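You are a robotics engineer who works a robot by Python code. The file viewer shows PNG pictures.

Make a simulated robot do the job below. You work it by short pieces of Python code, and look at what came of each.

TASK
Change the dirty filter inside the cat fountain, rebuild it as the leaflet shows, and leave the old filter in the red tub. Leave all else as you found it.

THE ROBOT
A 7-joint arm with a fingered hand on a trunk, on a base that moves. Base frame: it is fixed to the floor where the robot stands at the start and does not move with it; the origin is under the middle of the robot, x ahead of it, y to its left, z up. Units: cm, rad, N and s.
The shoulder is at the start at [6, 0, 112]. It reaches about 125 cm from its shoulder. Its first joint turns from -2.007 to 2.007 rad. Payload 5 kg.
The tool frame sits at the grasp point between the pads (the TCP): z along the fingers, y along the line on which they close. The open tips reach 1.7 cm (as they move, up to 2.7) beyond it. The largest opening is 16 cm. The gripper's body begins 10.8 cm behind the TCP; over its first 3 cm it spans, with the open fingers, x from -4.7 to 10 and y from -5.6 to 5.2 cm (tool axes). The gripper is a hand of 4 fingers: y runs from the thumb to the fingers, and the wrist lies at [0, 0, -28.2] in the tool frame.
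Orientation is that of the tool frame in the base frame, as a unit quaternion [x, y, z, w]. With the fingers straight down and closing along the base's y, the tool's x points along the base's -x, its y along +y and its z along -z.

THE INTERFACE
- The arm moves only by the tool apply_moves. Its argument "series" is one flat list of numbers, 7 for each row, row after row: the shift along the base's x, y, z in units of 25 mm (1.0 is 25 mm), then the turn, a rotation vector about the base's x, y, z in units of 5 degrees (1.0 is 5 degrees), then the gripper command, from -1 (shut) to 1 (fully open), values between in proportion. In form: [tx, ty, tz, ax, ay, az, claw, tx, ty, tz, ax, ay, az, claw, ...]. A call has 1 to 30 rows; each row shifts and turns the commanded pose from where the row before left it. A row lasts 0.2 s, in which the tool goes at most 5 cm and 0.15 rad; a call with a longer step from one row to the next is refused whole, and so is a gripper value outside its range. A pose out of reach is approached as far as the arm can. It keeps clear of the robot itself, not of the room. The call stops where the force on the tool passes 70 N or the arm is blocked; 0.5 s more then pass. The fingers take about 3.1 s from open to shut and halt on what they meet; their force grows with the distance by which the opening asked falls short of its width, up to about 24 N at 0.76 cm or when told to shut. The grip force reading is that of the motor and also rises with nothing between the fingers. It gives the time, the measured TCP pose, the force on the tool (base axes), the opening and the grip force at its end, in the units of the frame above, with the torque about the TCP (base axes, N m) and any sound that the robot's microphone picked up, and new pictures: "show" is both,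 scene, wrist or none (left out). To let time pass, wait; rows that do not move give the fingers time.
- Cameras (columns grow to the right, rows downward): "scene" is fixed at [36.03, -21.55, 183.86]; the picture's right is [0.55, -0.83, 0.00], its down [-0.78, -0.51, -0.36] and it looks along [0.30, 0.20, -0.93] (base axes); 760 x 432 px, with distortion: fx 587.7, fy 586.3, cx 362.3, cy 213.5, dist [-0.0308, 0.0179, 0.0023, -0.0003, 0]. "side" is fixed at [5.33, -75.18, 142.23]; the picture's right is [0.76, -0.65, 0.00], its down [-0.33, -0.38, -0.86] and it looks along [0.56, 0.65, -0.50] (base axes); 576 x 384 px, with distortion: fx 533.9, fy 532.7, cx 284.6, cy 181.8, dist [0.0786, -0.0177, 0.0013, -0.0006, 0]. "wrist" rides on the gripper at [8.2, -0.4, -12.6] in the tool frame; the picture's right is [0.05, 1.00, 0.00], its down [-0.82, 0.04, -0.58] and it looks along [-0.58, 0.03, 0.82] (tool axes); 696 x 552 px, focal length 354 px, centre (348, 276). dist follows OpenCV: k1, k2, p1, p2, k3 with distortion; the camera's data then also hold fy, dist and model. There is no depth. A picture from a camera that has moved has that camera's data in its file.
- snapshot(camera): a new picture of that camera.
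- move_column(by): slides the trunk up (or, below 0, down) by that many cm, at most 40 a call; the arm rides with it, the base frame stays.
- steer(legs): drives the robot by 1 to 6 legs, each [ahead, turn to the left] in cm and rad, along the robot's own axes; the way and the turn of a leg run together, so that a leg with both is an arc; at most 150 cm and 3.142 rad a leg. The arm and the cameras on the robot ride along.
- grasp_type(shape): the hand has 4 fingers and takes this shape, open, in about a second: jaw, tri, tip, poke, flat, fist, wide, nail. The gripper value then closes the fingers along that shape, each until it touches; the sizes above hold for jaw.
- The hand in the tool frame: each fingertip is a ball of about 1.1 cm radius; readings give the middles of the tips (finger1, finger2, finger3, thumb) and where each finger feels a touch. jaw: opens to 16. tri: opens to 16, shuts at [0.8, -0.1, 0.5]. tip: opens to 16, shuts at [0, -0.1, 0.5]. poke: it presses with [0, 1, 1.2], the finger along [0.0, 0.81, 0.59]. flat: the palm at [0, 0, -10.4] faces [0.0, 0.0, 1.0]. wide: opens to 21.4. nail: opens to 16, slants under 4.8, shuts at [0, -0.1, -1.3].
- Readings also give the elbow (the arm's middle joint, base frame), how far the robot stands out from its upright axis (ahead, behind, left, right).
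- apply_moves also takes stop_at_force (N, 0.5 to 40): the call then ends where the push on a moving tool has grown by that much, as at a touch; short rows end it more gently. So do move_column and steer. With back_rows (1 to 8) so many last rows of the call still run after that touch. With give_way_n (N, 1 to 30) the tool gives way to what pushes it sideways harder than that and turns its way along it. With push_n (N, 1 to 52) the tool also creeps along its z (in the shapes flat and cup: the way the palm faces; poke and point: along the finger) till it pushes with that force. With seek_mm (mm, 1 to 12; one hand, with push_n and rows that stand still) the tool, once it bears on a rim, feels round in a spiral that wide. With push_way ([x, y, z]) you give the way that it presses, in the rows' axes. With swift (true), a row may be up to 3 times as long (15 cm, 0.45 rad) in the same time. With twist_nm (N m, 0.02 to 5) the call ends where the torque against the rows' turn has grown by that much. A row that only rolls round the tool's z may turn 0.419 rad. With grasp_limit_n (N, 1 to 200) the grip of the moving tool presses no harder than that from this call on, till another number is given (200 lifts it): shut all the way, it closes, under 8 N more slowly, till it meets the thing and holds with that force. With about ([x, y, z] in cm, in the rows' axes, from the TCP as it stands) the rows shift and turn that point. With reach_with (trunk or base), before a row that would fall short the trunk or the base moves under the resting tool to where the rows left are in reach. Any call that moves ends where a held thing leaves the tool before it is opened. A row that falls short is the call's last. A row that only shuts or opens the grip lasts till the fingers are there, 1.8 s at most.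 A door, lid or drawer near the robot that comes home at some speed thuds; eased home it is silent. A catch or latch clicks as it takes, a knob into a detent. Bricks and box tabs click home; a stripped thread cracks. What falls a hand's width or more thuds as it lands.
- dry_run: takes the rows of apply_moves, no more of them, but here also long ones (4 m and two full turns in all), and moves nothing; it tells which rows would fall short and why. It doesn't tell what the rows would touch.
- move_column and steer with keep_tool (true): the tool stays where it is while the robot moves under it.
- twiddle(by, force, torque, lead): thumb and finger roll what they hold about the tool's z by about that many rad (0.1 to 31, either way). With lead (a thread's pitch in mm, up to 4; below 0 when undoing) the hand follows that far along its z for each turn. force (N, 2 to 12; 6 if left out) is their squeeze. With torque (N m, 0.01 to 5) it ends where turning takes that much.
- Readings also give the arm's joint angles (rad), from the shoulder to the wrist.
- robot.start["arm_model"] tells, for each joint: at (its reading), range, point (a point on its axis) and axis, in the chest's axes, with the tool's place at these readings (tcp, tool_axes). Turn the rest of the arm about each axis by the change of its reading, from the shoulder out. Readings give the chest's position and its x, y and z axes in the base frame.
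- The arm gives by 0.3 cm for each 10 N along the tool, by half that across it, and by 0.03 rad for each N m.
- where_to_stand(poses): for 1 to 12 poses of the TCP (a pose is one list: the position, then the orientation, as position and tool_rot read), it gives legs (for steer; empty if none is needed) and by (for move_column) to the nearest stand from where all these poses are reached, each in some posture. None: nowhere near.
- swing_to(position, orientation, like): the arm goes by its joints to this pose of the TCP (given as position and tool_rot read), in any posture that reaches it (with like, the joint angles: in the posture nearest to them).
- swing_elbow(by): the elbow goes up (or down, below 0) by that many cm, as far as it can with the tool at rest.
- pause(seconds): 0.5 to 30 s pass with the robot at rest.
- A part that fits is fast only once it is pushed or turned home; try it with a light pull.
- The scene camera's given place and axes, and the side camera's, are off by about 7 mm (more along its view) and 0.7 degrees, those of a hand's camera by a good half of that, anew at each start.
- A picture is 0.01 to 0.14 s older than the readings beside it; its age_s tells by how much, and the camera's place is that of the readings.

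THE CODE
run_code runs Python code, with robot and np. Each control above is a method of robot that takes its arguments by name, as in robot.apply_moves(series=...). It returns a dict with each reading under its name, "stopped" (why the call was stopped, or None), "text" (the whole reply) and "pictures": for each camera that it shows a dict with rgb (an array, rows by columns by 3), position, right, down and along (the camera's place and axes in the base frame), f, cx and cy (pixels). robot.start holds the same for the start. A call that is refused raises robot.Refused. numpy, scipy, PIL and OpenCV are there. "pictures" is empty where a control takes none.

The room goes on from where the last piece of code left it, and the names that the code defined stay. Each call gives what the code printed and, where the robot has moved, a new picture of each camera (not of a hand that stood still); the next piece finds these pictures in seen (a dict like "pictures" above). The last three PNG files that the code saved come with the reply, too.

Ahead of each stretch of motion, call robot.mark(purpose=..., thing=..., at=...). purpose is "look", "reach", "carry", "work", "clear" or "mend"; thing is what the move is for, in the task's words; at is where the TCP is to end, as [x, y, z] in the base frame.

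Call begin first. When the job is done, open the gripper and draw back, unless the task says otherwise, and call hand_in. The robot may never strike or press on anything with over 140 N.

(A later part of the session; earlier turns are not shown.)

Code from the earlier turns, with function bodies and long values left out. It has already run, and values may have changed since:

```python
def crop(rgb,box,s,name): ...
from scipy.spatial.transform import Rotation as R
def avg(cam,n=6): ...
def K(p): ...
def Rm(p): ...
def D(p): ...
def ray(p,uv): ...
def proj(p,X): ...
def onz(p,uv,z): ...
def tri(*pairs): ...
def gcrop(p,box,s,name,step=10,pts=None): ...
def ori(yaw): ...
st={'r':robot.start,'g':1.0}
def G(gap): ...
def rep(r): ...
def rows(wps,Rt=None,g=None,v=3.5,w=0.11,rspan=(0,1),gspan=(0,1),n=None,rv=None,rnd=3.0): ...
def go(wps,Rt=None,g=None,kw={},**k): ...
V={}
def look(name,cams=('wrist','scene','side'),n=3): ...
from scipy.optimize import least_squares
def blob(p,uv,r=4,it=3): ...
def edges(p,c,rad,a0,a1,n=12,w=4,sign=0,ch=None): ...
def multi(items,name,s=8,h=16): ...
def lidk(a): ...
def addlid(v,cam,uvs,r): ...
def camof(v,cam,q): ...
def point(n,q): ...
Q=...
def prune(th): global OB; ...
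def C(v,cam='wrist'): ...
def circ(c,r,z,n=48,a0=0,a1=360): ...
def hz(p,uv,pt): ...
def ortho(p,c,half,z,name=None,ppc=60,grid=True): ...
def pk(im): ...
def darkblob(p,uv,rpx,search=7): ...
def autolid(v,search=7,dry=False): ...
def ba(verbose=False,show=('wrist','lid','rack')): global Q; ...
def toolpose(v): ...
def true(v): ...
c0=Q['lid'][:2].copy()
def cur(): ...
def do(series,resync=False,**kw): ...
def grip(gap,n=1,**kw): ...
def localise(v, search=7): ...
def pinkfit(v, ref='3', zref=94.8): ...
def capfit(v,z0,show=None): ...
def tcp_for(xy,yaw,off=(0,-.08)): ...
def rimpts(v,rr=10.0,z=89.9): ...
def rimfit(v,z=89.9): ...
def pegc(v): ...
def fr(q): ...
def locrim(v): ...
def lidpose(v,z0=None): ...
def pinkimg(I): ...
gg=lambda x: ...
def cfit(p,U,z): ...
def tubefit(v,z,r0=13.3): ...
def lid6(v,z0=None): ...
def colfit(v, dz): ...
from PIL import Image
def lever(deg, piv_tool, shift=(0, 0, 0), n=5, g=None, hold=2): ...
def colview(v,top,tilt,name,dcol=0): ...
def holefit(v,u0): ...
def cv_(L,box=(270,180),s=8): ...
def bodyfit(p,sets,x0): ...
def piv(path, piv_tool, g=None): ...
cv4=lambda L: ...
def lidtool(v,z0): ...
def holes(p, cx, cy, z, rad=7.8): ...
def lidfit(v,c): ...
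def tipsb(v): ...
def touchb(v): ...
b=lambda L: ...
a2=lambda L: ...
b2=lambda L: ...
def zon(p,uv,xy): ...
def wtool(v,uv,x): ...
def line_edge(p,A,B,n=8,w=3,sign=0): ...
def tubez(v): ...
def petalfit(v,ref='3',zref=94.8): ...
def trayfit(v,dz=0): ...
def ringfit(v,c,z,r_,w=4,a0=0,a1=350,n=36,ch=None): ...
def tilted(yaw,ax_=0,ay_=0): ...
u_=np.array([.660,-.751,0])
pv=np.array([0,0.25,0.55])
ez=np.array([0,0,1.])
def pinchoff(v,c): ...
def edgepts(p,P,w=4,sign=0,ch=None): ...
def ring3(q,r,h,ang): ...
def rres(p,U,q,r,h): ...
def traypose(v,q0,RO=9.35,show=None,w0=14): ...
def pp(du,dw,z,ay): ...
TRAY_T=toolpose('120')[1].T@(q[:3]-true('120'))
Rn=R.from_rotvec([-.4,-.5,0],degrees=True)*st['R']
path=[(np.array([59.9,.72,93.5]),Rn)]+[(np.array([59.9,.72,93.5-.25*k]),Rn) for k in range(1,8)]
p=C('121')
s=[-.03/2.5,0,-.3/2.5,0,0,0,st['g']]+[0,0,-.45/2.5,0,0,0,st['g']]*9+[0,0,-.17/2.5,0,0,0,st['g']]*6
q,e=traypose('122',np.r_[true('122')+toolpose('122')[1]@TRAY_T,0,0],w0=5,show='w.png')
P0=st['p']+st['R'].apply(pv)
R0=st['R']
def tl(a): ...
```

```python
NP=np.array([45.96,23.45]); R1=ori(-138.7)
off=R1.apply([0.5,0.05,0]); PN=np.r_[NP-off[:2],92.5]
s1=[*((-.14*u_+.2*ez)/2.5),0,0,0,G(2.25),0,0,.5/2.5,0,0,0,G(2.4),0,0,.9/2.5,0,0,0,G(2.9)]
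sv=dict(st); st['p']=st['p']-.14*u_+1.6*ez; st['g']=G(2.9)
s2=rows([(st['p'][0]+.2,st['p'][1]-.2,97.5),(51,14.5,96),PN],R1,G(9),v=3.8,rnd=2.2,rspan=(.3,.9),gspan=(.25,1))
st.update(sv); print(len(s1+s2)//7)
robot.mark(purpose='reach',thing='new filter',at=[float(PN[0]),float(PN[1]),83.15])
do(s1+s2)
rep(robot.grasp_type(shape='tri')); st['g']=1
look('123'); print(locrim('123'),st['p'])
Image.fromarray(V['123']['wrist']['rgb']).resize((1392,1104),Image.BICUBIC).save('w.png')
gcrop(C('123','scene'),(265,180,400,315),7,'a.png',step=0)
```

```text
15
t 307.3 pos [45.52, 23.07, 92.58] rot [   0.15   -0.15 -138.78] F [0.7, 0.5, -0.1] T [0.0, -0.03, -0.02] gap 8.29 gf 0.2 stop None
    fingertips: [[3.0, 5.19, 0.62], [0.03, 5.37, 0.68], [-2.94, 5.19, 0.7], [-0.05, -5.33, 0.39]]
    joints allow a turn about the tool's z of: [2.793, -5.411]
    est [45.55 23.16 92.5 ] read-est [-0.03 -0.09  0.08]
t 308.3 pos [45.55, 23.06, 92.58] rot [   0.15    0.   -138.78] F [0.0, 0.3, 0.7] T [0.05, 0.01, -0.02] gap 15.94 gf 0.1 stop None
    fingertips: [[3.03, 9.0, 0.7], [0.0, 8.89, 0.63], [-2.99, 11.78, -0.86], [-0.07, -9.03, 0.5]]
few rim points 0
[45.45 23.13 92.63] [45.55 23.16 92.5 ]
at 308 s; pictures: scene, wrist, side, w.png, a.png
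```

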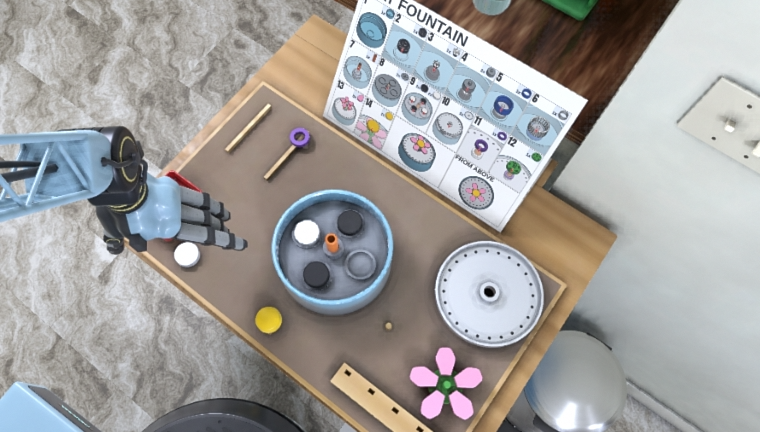

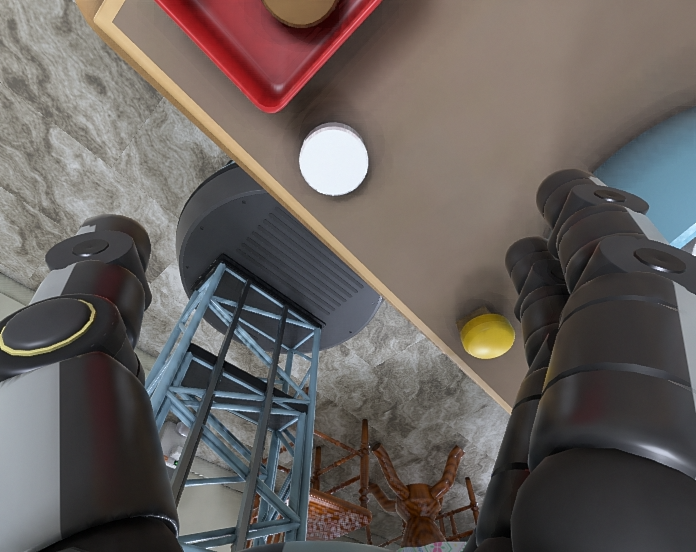

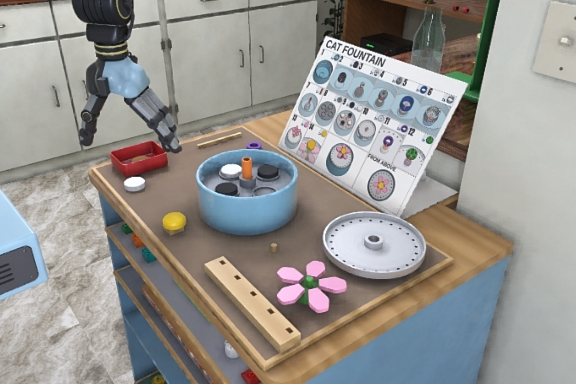

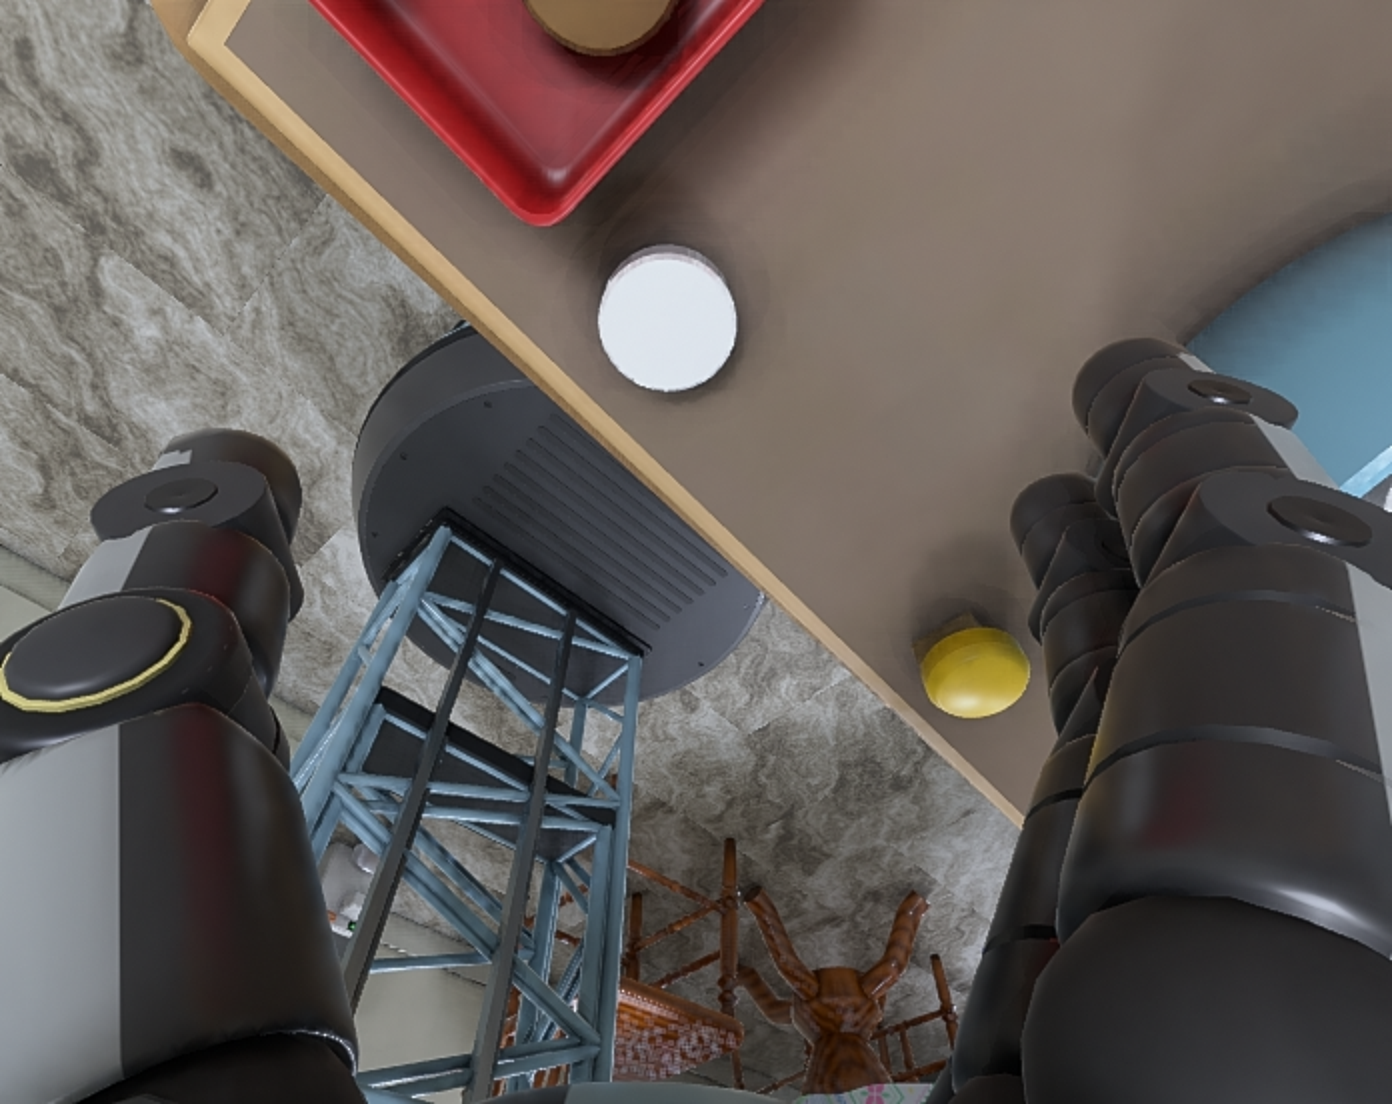

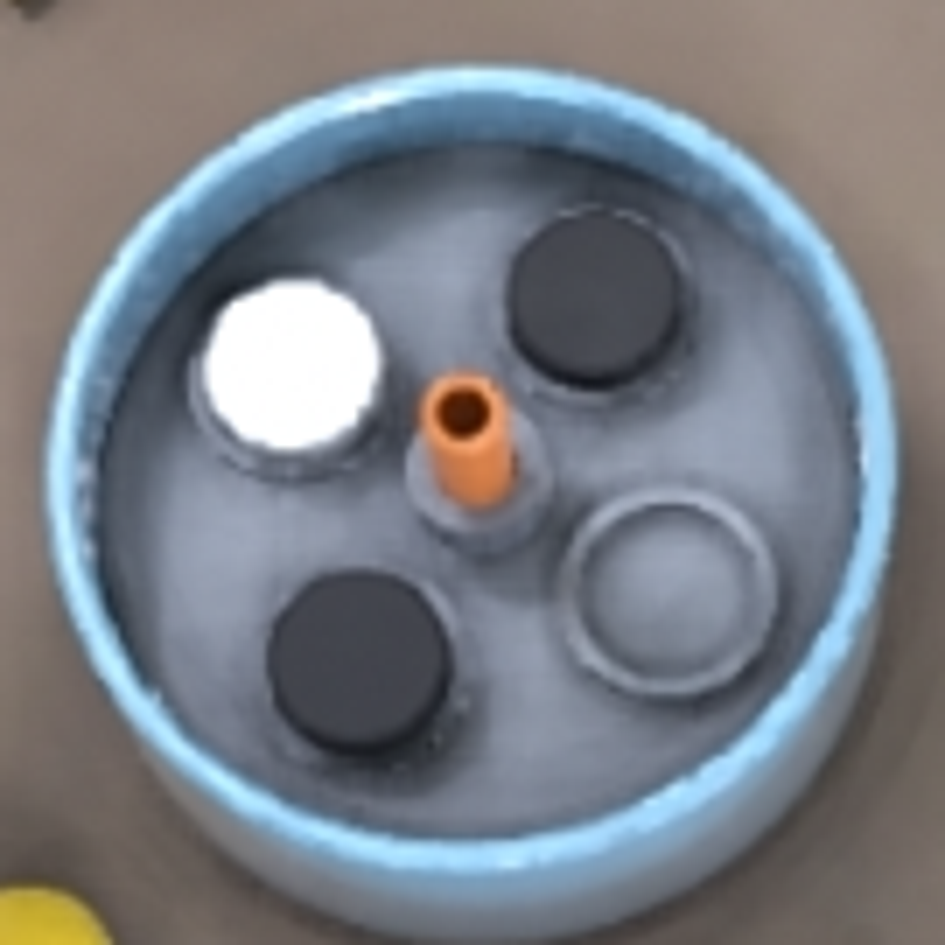

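```python
Q['v123']=np.zeros(6); p=C('123')
f,U=ringfit('123',NP,82.42,2.19,w=5,a0=120,a1=320); print('puck',f)
print('tub corner',onz(p,(270,112.5),84.6),onz(p,(250,101),84.6))
tf=trayfit('122',-.15); print(tf)
ps=C('123','scene'); U=edgepts(ps,circ((60.05,-4.65),2.62,87.4,25)[:-1],1.5); print('well scene',cfit(ps,U,87.4))
ps4=C('94','scene'); U=edgepts(ps4,circ((59.52,-4.6),2.62,87.4,25)[:-1],1.5); print('well scene before',cfit(ps4,U,87.4))
for v in ('88','89','90'): print(v,true(v),tipsb(v).round(2).tolist())
st['p']=true('123')
off=R1.apply([0.5,0.05,0]); PN=np.r_[f[:2]-off[:2],84.2]
go([(PN[0],PN[1],90),PN],R1,G(5.1),n=13,gspan=(0,.85),rnd=1)
look('124'); Q['v124']=np.zeros(6); print(true('124'),st['p']); print(tipsb('124'))
f,U=ringfit('124',f[:2],82.42,2.19,w=5,a0=160,a1=280); print('puck',f)
gcrop(C('124'),(0,0,696,552),2,'w.png',step=0,pts=U)
```

```text
puck [45.9  23.78  2.2 ]
tub corner [46.02 28.45 84.6 ] [45.74 29.53 84.6 ]
{'white': array([60.27,  6.14,  2.18]), 'blackF': array([54.47,  0.94,  2.19]), 'blackB': array([65.28,  0.44,  2.15])}
well scene [60.15 -4.7   2.63]
well scene before [59.55 -4.66  2.64]
88 [59.33 -5.29 90.28] [[63.06, -2.54, 89.69], [62.97, -5.49, 89.7], [71.49, -9.05, 91.82], [55.46, -5.01, 89.88]]
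89 [59.35 -5.24 89.02] [[61.69, -2.4, 88.43], [62.34, -5.4, 88.48], [70.99, -8.83, 89.97], [56.45, -5.06, 88.63]]
90 [59.34 -5.01 88.82] [[61.33, -2.12, 88.15], [62.56, -5.14, 88.14], [71.07, -8.77, 89.88], [56.09, -4.81, 88.4]]
t 311.4 pos [45.62, 23.57, 83.93] rot [   0.15    0.   -138.78] F [0.0, 0.0, -0.2] T [0.02, 0.02, -0.03] gap 4.97 gf 0.3 stop None
    fingertips: [[2.97, 3.45, 0.57], [0.08, 3.43, 0.54], [-2.93, 12.43, -1.4], [-0.06, -3.53, 0.28]]
    joints allow a turn about the tool's z of: [2.793, -5.585]
    est [45.49 23.49 84.2 ] read-est [ 0.13  0.08 -0.27]
[45.49 23.62 83.95] [45.49 23.49 84.2 ]
[[50.   22.98 83.38]
 [47.81 21.09 83.41]
 [51.46 12.33 85.35]
 [43.12 26.24 83.66]]
puck [46.   23.87  2.18]
at 311 s; pictures: scene, wrist, side, w.png
```

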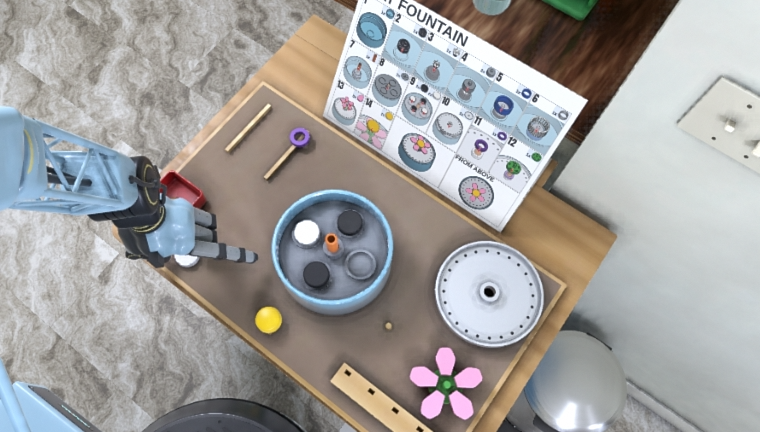

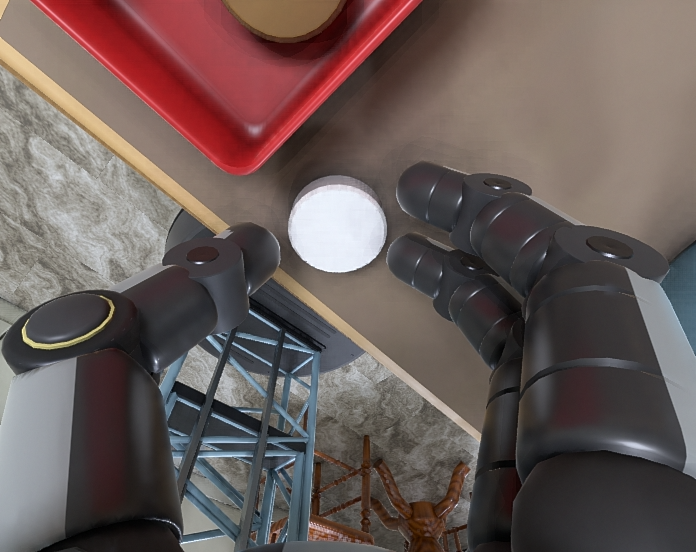

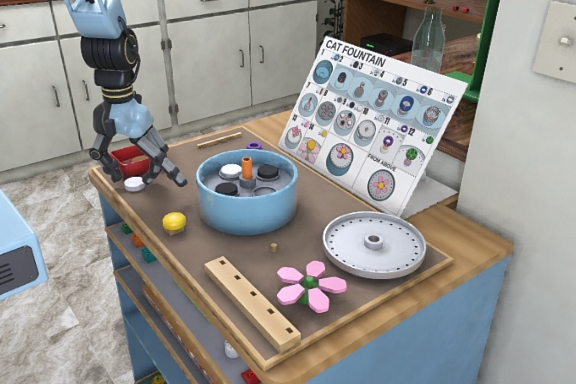

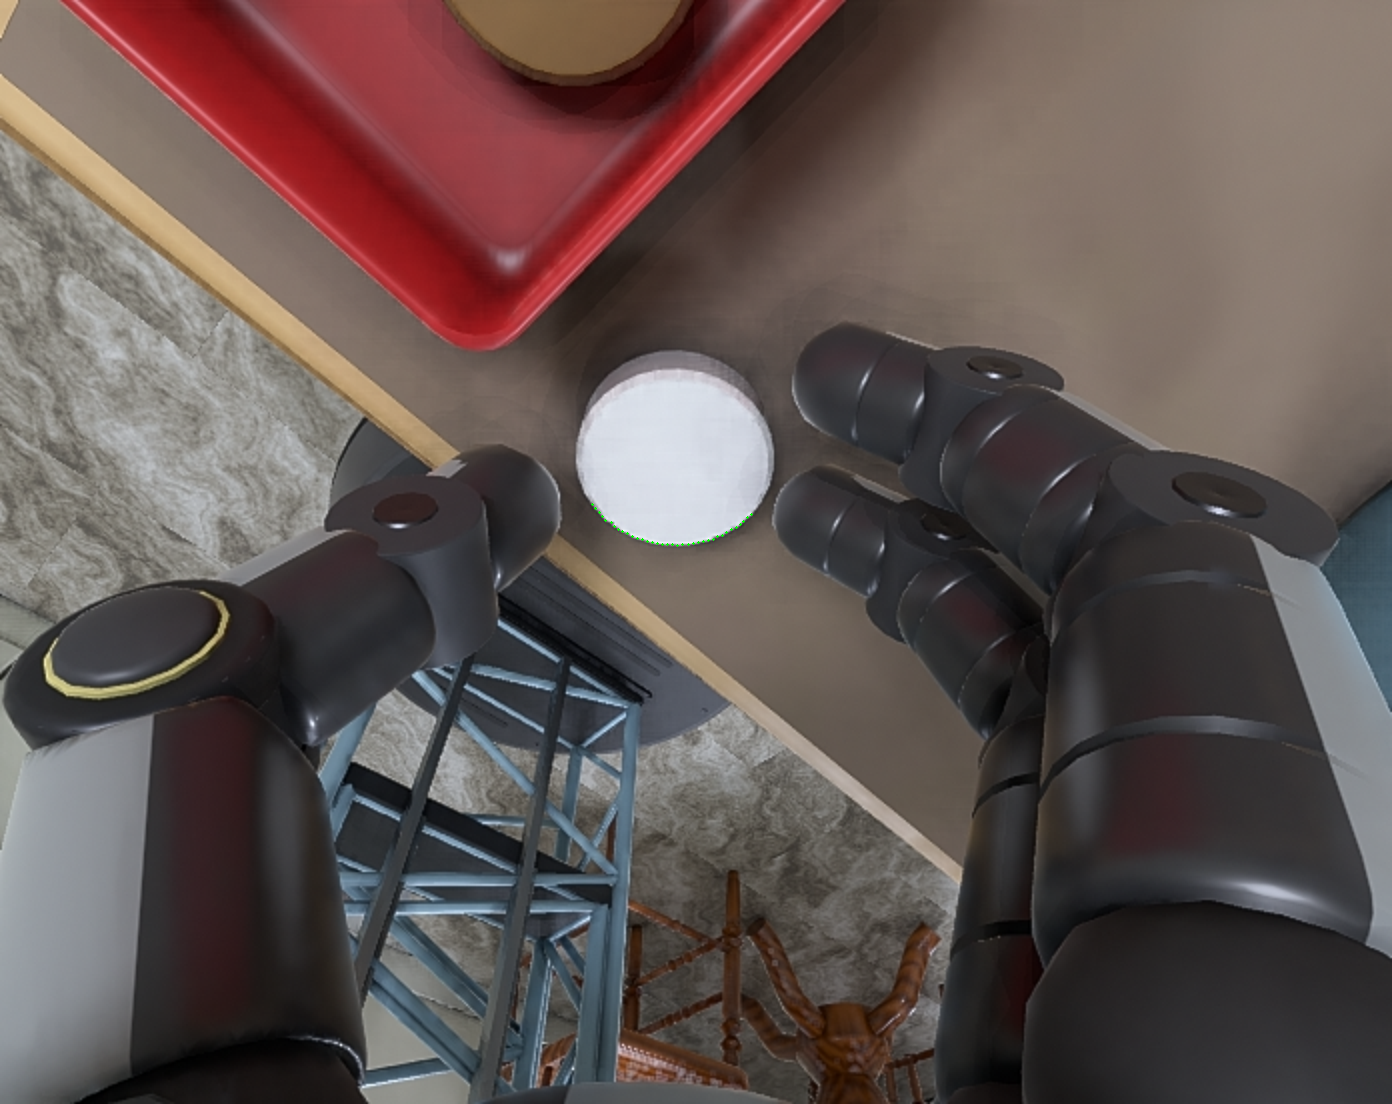

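```python
st['p']=true('124')
s=[*((.13*u_-.3*ez)/2.5),0,0,0,G(5.1)]+[0,0,-.17/2.5,0,0,0,G(5.1)]*6
do(s,stop_at_force=2.0)
do([0,0,-.06/2.5,0,0,0,G(3.0)],grasp_limit_n=9)
look('125'); Q['v125']=np.zeros(6); print(true('125'),st['p']); print(tipsb('125'),touchb('125'))
f,U=ringfit('125',f[:2],82.42,2.19,w=6,a0=170,a1=270); print('puck',f)
gcrop(C('125'),(200,110,500,340),4.5,'w.png',step=0,pts=U)
```

```text
t 313.5 pos [45.63, 23.4, 82.89] rot [   0.3     0.   -138.78] F [0.9, 0.2, 1.0] T [0.03, -0.03, 0.02] gap 5.17 gf 0.1 stop stopped in row 7: the force on the tool changed by as much as was asked; the commanded pose now lies on the row's line, as far along as the tool got
    fingertips: [[2.94, 3.58, 0.53], [-0.01, 3.61, 0.58], [-2.92, 12.48, -1.55], [-0.01, -3.78, 0.37]]
    touch: [[3.23, 3.53, 1.94], -, -, -]
    joints allow a turn about the tool's z of: [2.793, -5.585]
    stopped in row 7: the force on the tool changed by as much as was asked; the commanded pose now lies on the row's line, as far along as the tool got
    est [45.63 23.4  82.89] read-est [0. 0. 0.]
t 314.2 pos [45.61, 23.41, 82.92] rot [   0.     -0.15 -138.78] F [-0.7, -0.1, 1.7] T [0.05, 0.04, -0.01] gap 3.93 gf 8.9 stop None
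    fingertips: [[3.04, 2.89, 0.64], [-0.04, 3.14, 0.65], [-3.06, 12.39, -1.41], [-0.02, -3.33, 0.35]]
    touch: [-, [0.16, 2.11, 0.54], -, [0.21, -3.05, 1.33]]
    joints allow a turn about the tool's z of: [2.793, -5.585]
    est [45.63 23.4  82.83] read-est [-0.02  0.01  0.09]
[45.58 23.39 82.92] [45.63 23.4  82.83]
[[49.77 23.22 82.28]
 [47.62 21.   82.27]
 [51.44 12.06 84.36]
 [43.37 25.88 82.56]] [None, array([47.09, 21.91, 82.38]), None, array([43.72, 25.82, 81.58])]
puck [45.97 23.78  2.17]
at 314 s; pictures: scene, wrist, side, w.png
```

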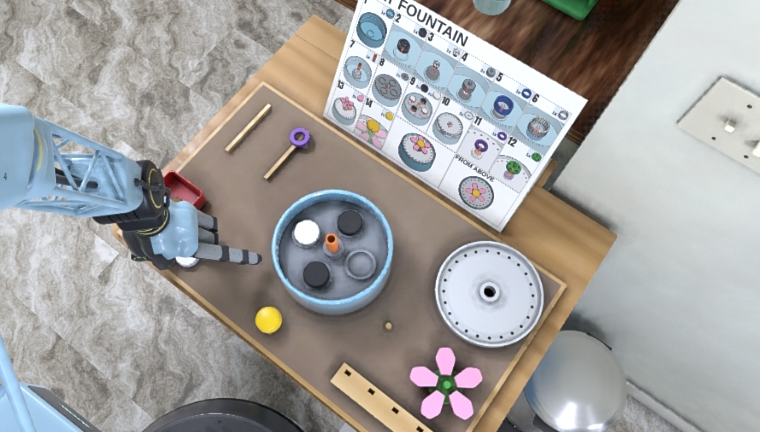

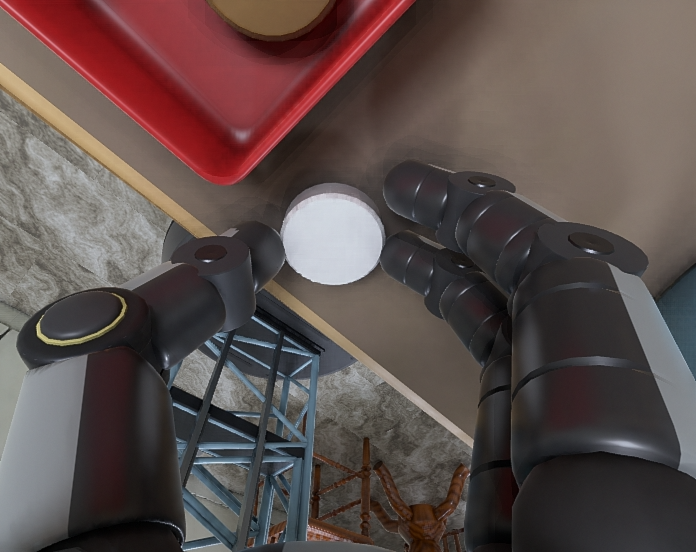

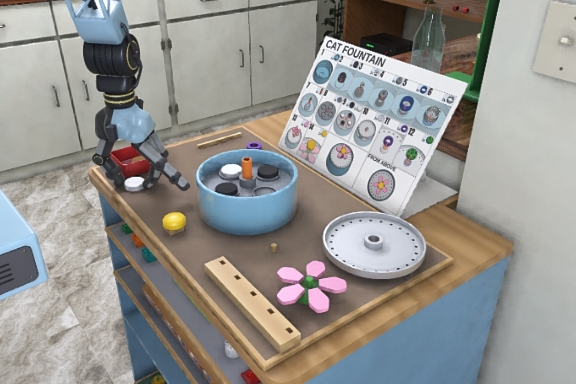

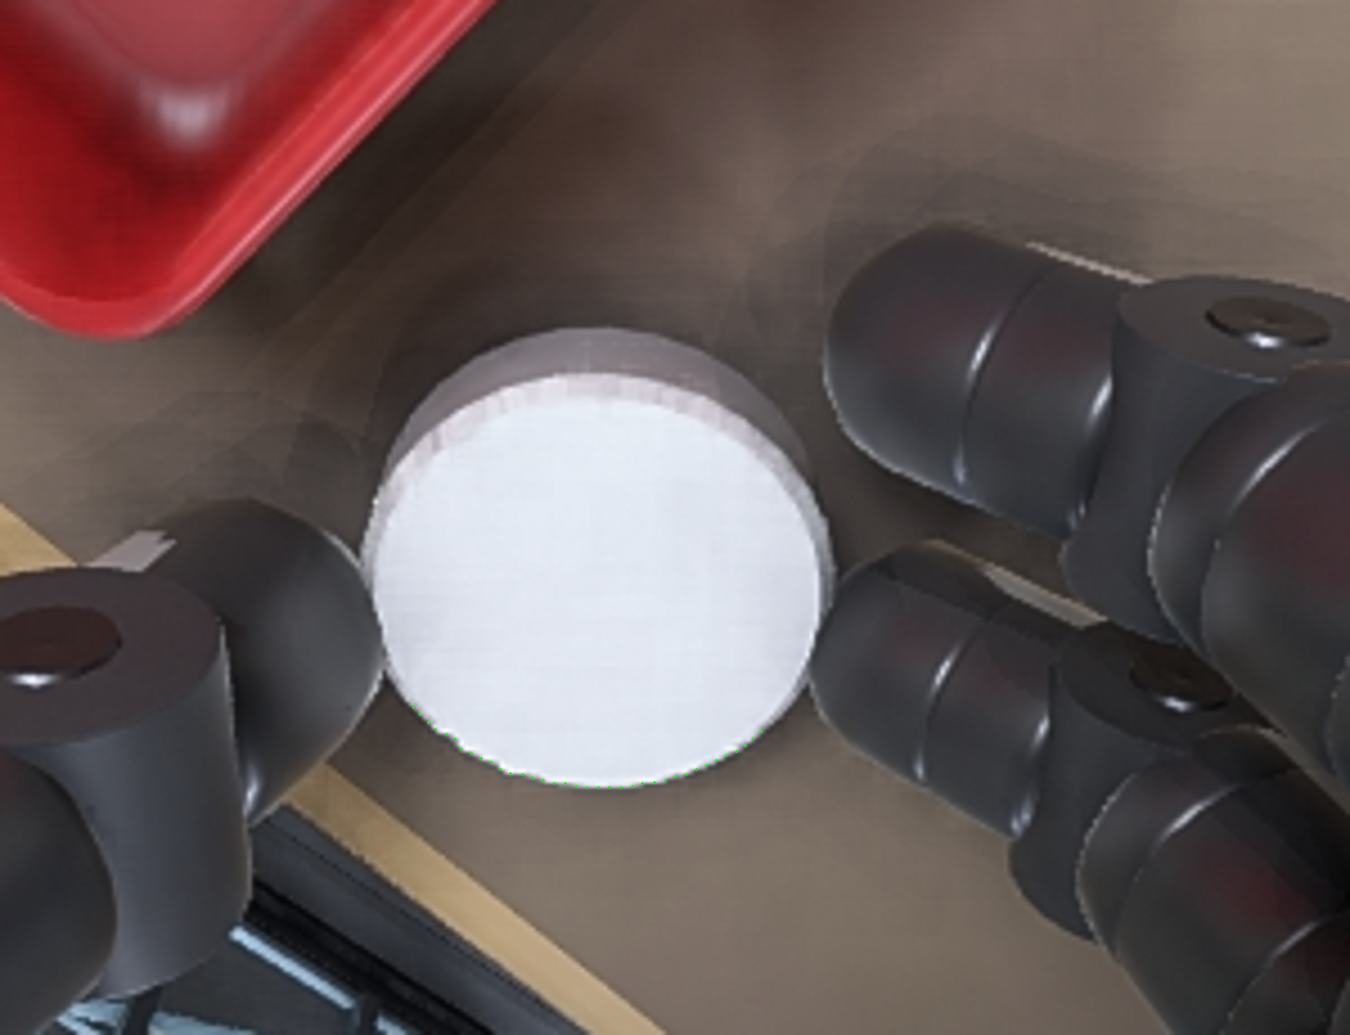

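```python
do([0,0,0,0,0,0,-1],grasp_limit_n=9)
robot.mark(purpose='carry',thing='new filter',at=[60.1,-5.1,88.8])
do([0,0,.3/2.5,0,0,0,-1,0,0,.6/2.5,0,0,0,-1,0,0,.6/2.5,0,0,0,-1])
look('126'); Q['v126']=np.zeros(6); print(true('126'),st['p']); print(tipsb('126'),touchb('126'))
gcrop(C('126'),(200,110,500,340),4.5,'w.png',step=0)
gcrop(C('126','side'),(95,140,200,205),10,'a.png',step=0)
```

```text
t 314.9 pos [45.63, 23.39, 82.91] rot [   0.     -0.3  -138.78] F [0.0, -0.8, 0.9] T [0.03, 0.0, 0.01] gap 3.7 gf 3.9 stop None
    mean force: [-0.02, 0.01, 1.01]
    fingertips: [[3.0, 2.49, 0.49], [-0.04, 3.14, 0.65], [-2.99, 10.72, -0.04], [0.0, -3.06, 0.39]]
    touch: [-, [0.16, 2.24, 0.56], -, [0.17, -2.34, 0.88]]
    joints allow a turn about the tool's z of: [2.793, -5.585]
    est [45.63 23.4  82.83] read-est [ 0.   -0.01  0.08]
t 316.0 pos [45.72, 23.29, 84.23] rot [   0.     -0.3  -138.78] F [0.1, -0.5, -0.8] T [-0.03, -0.01, 0.0] gap 3.74 gf 3.9 stop None
    fingertips: [[3.0, 2.66, 0.55], [-0.04, 3.14, 0.65], [-3.05, 10.42, -0.01], [0.0, -3.06, 0.39]]
    touch: [-, [0.22, 2.18, 0.58], -, [0.22, -1.89, 0.56]]
    joints allow a turn about the tool's z of: [2.793, -5.585]
    est [45.63 23.4  84.33] read-est [ 0.09 -0.11 -0.1 ]
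[45.68 23.35 84.19] [45.63 23.4  84.33]
[[49.69 23.33 83.64]
 [47.71 20.96 83.54]
 [50.24 13.5  84.23]
 [43.66 25.66 83.79]] [None, array([47.28, 21.86, 83.61]), None, array([44.6 , 24.92, 83.62])]
at 316 s; pictures: scene, wrist, side, w.png, a.png
```

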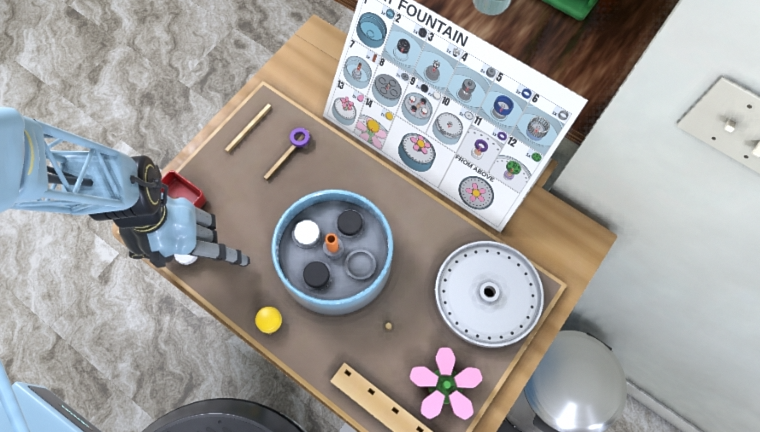

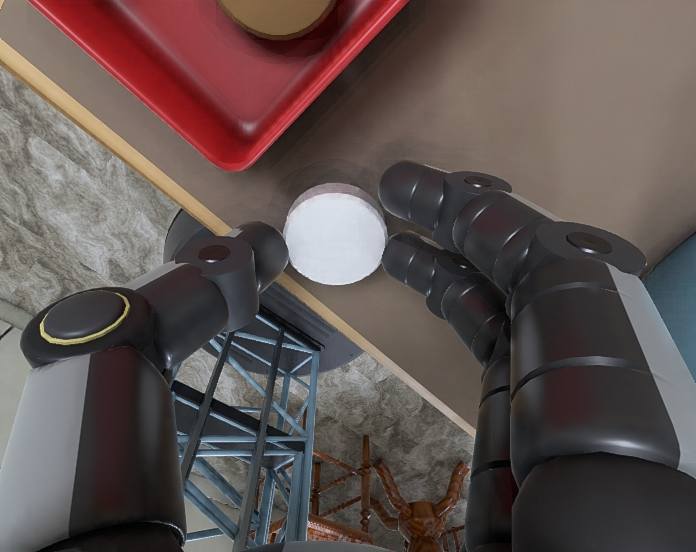

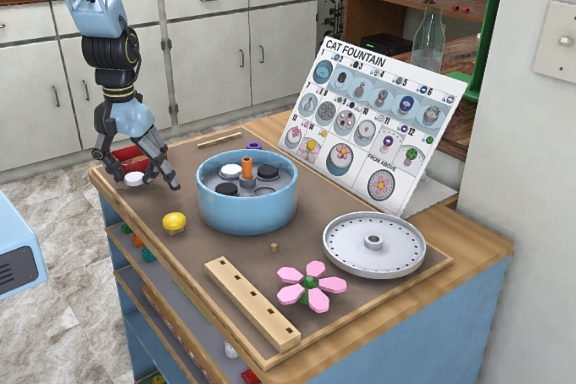

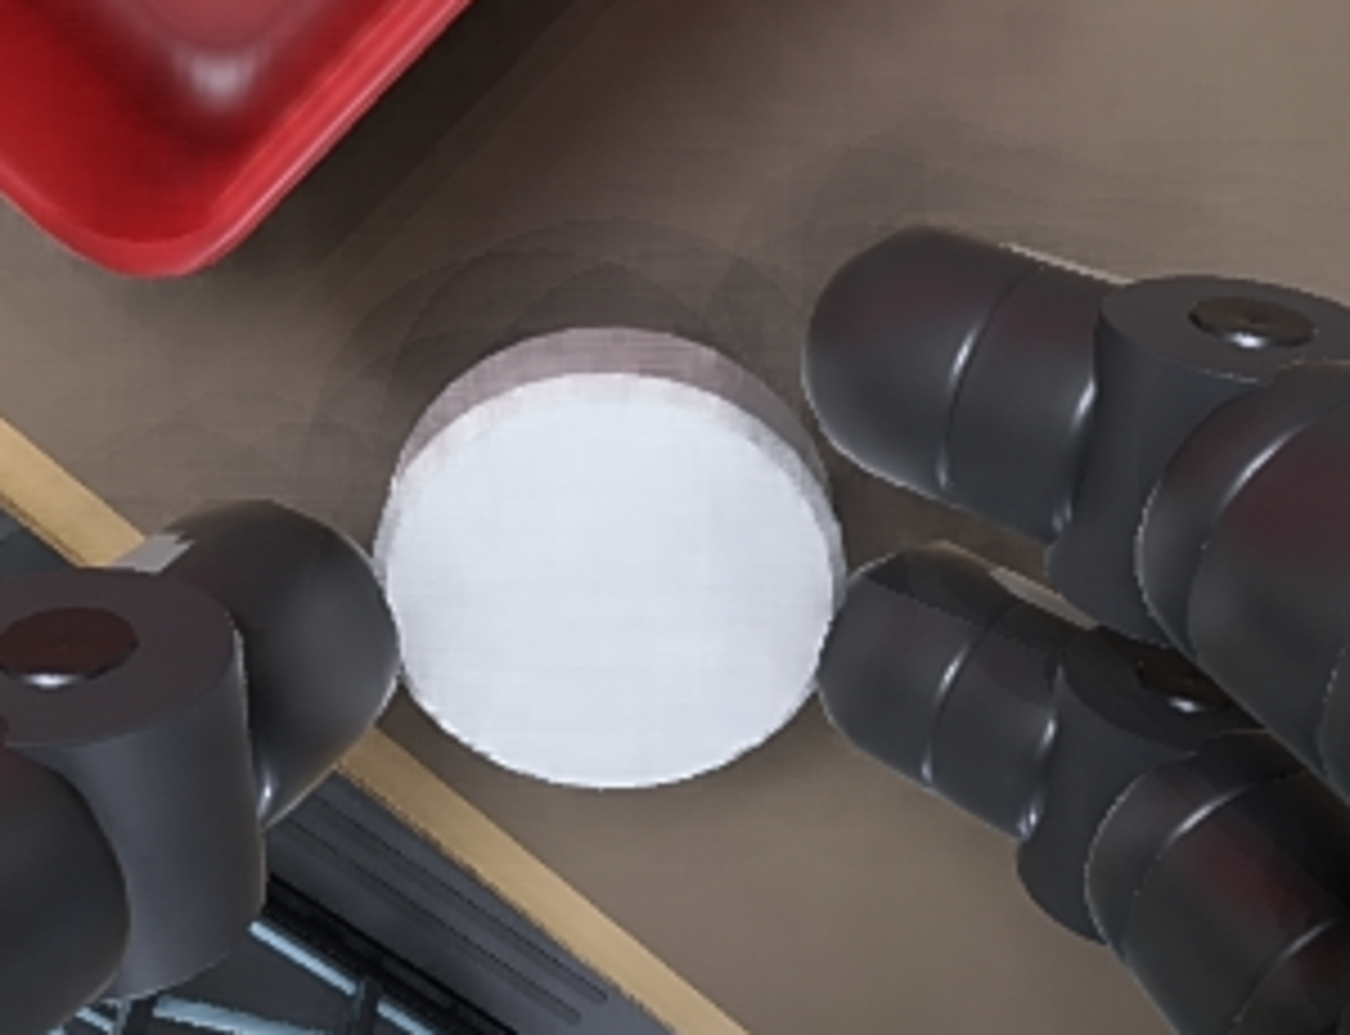

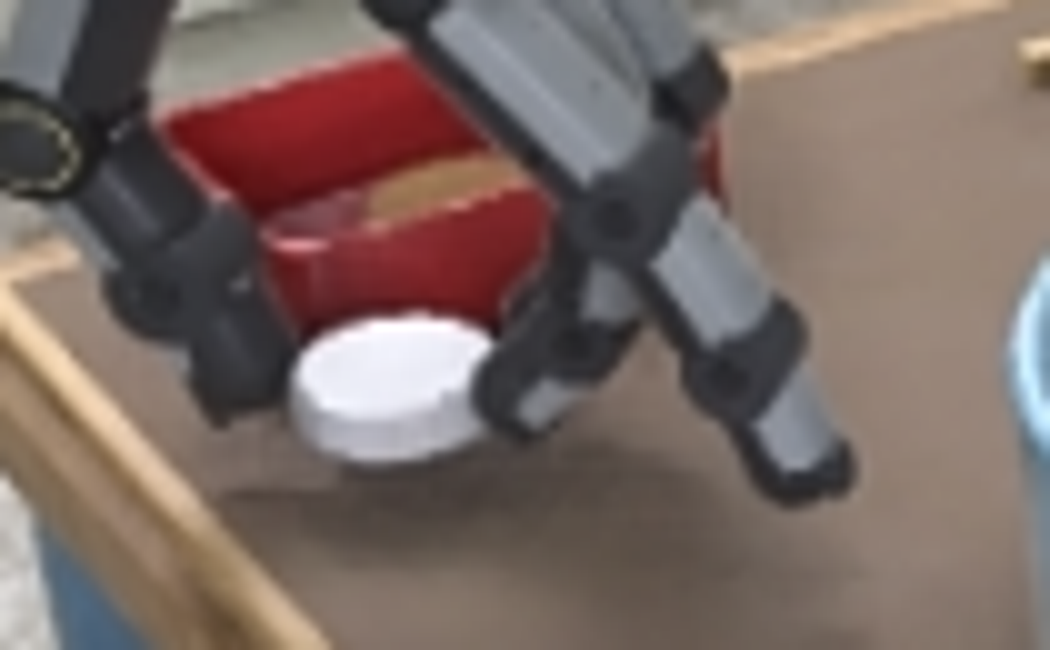

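```python
st['p']=true('126'); R2=ori(-90); PK=np.array([.55,.09,.5]); W1=np.array([60.12,-4.64])
PW=np.r_[W1-R2.apply(PK)[:2],90.1]; print(PW)
go([(45.7,23.3,93),(52,10,96.8),(PW[0],PW[1],96.8),PW],R2,None,v=3.2,rnd=3,rspan=(.12,.8))
look('127'); print(locrim('127'),st['p']); print(tipsb('127'),touchb('127'))
p=C('127'); Mt=toolpose('127')[1]; pc=true('127')+Mt@PK
f,U=ringfit('127',pc[:2],pc[2],2.19,w=5,a0=215,a1=325); print('puck',f,pc)
fw,Uw=ringfit('127',W1,87.4,2.65,w=3,a0=35,a1=150); print('well',fw)
gcrop(p,(200,90,500,340),4.5,'w.png',step=0,pts=np.r_[U,Uw,proj(p,circ(W1,2.25,87.4,49))])
```

```text
[60.03 -5.19 90.1 ]
t 320.4 pos [59.95, -5.23, 90.1] rot [  0.13  -0.25 -90.16] F [-0.2, 0.2, -0.4] T [0.03, -0.03, -0.05] gap 3.64 gf 4.1 stop None
    fingertips: [[3.03, 2.46, 0.51], [0.02, 3.04, 0.64], [-2.95, 10.3, -0.02], [0.0, -3.06, 0.39]]
    touch: [-, [0.16, 2.21, 0.6], -, [0.14, -2.16, 0.65]]
    joints allow a turn about the tool's z of: [4.014, -3.84]
    est [60.03 -5.19 90.1 ] read-est [-0.08 -0.04  0.  ]
[59.96 -5.29 90.18] [60.03 -5.19 90.1 ]
[[62.44 -2.28 89.67]
 [63.   -5.29 89.55]
 [70.25 -8.29 90.25]
 [56.9  -5.28 89.78]] [None, array([62.17, -5.14, 89.59]), None, array([57.8 , -5.15, 89.52])]
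puck [60.02 -4.65  2.22] [60.06 -4.75 89.68]
well [60.13 -4.78  2.78]
at 320 s; pictures: scene, wrist, side, w.png
```

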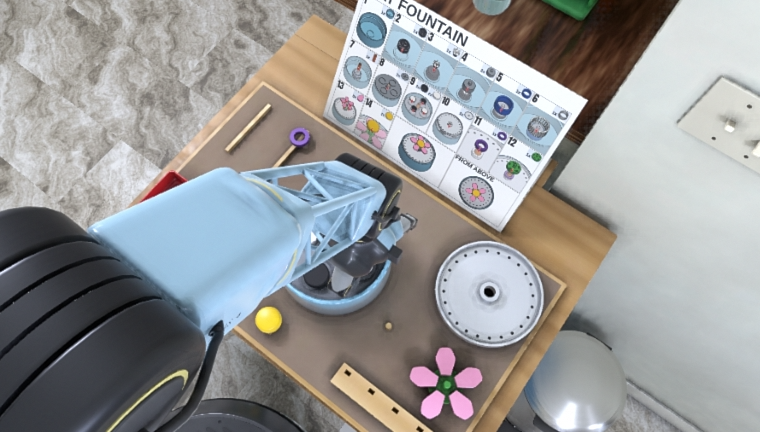

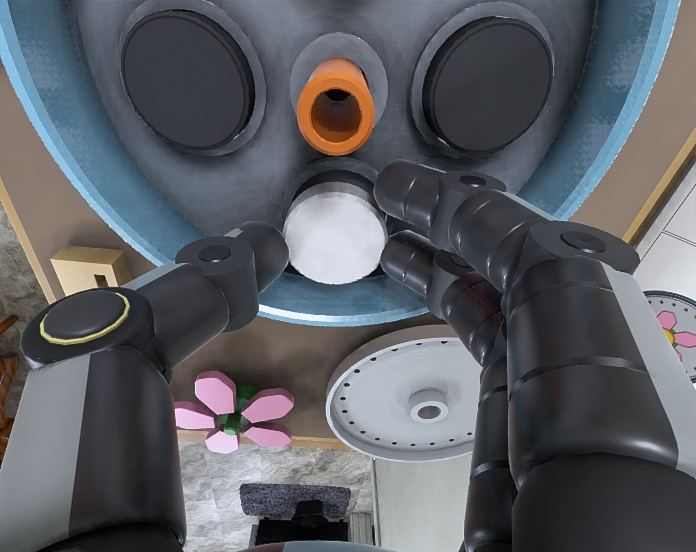

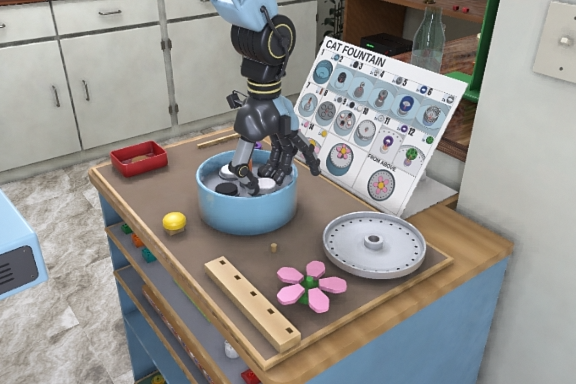

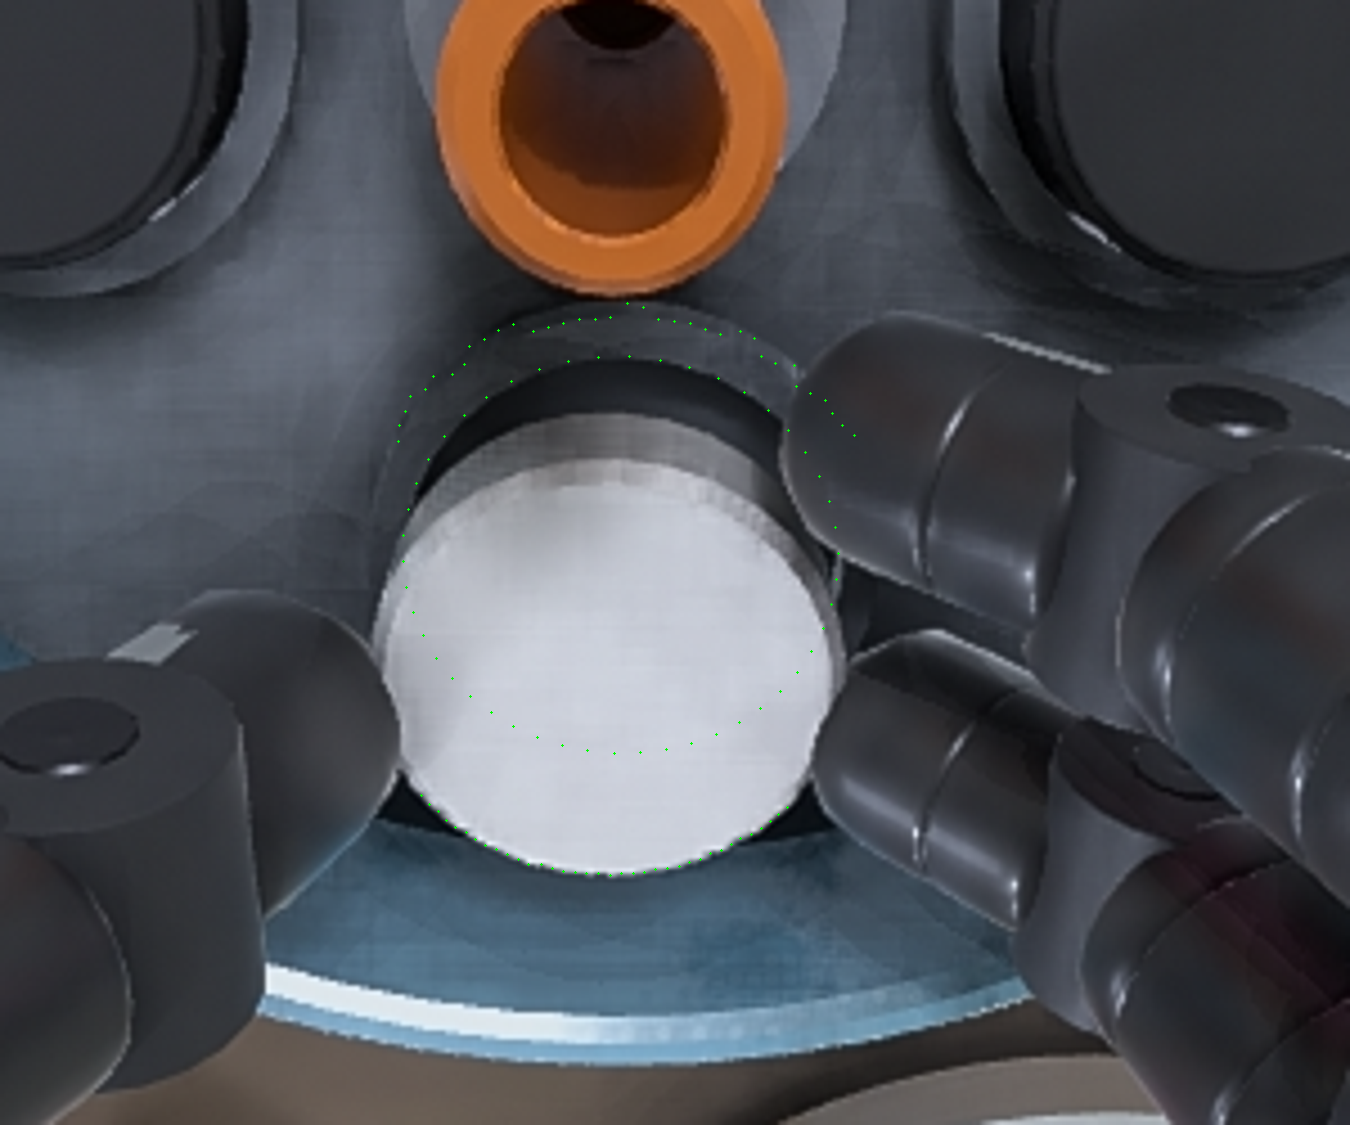

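```python
def fitc(p,U,r,x0): 
    return least_squares(lambda q:[np.linalg.norm(onz(p,u,q[2])[:2]-q[:2])-r for u in U],x0,loss='soft_l1',f_scale=.01).x
def fit2(p,U,r,z,x0):
    s=least_squares(lambda q:[np.linalg.norm(onz(p,u,z)[:2]-q)-r for u in U],x0,loss='soft_l1',f_scale=.01); return s.x,np.median(np.abs(s.fun))
Uw=edgepts(p,circ(W1,2.25,87.4,30,45,160),2,ch=proj(p,[*W1,87.4])[0]); print('well inner',fit2(p,Uw,2.25,87.4,W1))
Un=edgepts(p,circ((60.03,-4.72),2.19,89.55,30,25,160),2.2,ch=proj(p,[60.03,-4.72,89.55])[0])
Ub=edgepts(p,circ((60.03,-4.72),2.19,88.6,30,55,150),2.5,ch=proj(p,[60.03,-4.72,88.6])[0])
Uf=edgepts(p,circ((60.03,-4.72),2.19,89.55,30,215,325),3,ch=proj(p,[60.03,-4.72,89.55])[0])
print('wall top',fitc(p,np.r_[Un,Uf],2.19,[60,-4.7,89.5]))
for z in (88.45,88.6,88.75): print(z,fit2(p,Ub,2.19,z,W1))
gcrop(p,(270,150,410,300),8,'w.png',step=0,pts=np.r_[Un,Uw,Ub,Uf])
# same edges on the seated white puck, as a height check
p5=C('95'); Ua=edgepts(p5,circ((60.24,6.12),2.19,88.1,37)[:-1],3); print('seated white',fitc(p5,Ua,2.19,[60.2,6.1,88.1]))
```

```text
well inner (array([60.15, -4.66]), np.float64(0.005264642727457858))
wall top [60.03 -4.68 89.7 ]
88.45 (array([60.02, -4.74]), np.float64(0.00529150857775984))
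88.6 (array([60.03, -4.69]), np.float64(0.0038395007977276574))
88.75 (array([60.03, -4.63]), np.float64(0.00527295771879932))
seated white [60.26  6.12 88.26]
at 320 s; pictures: w.png
```

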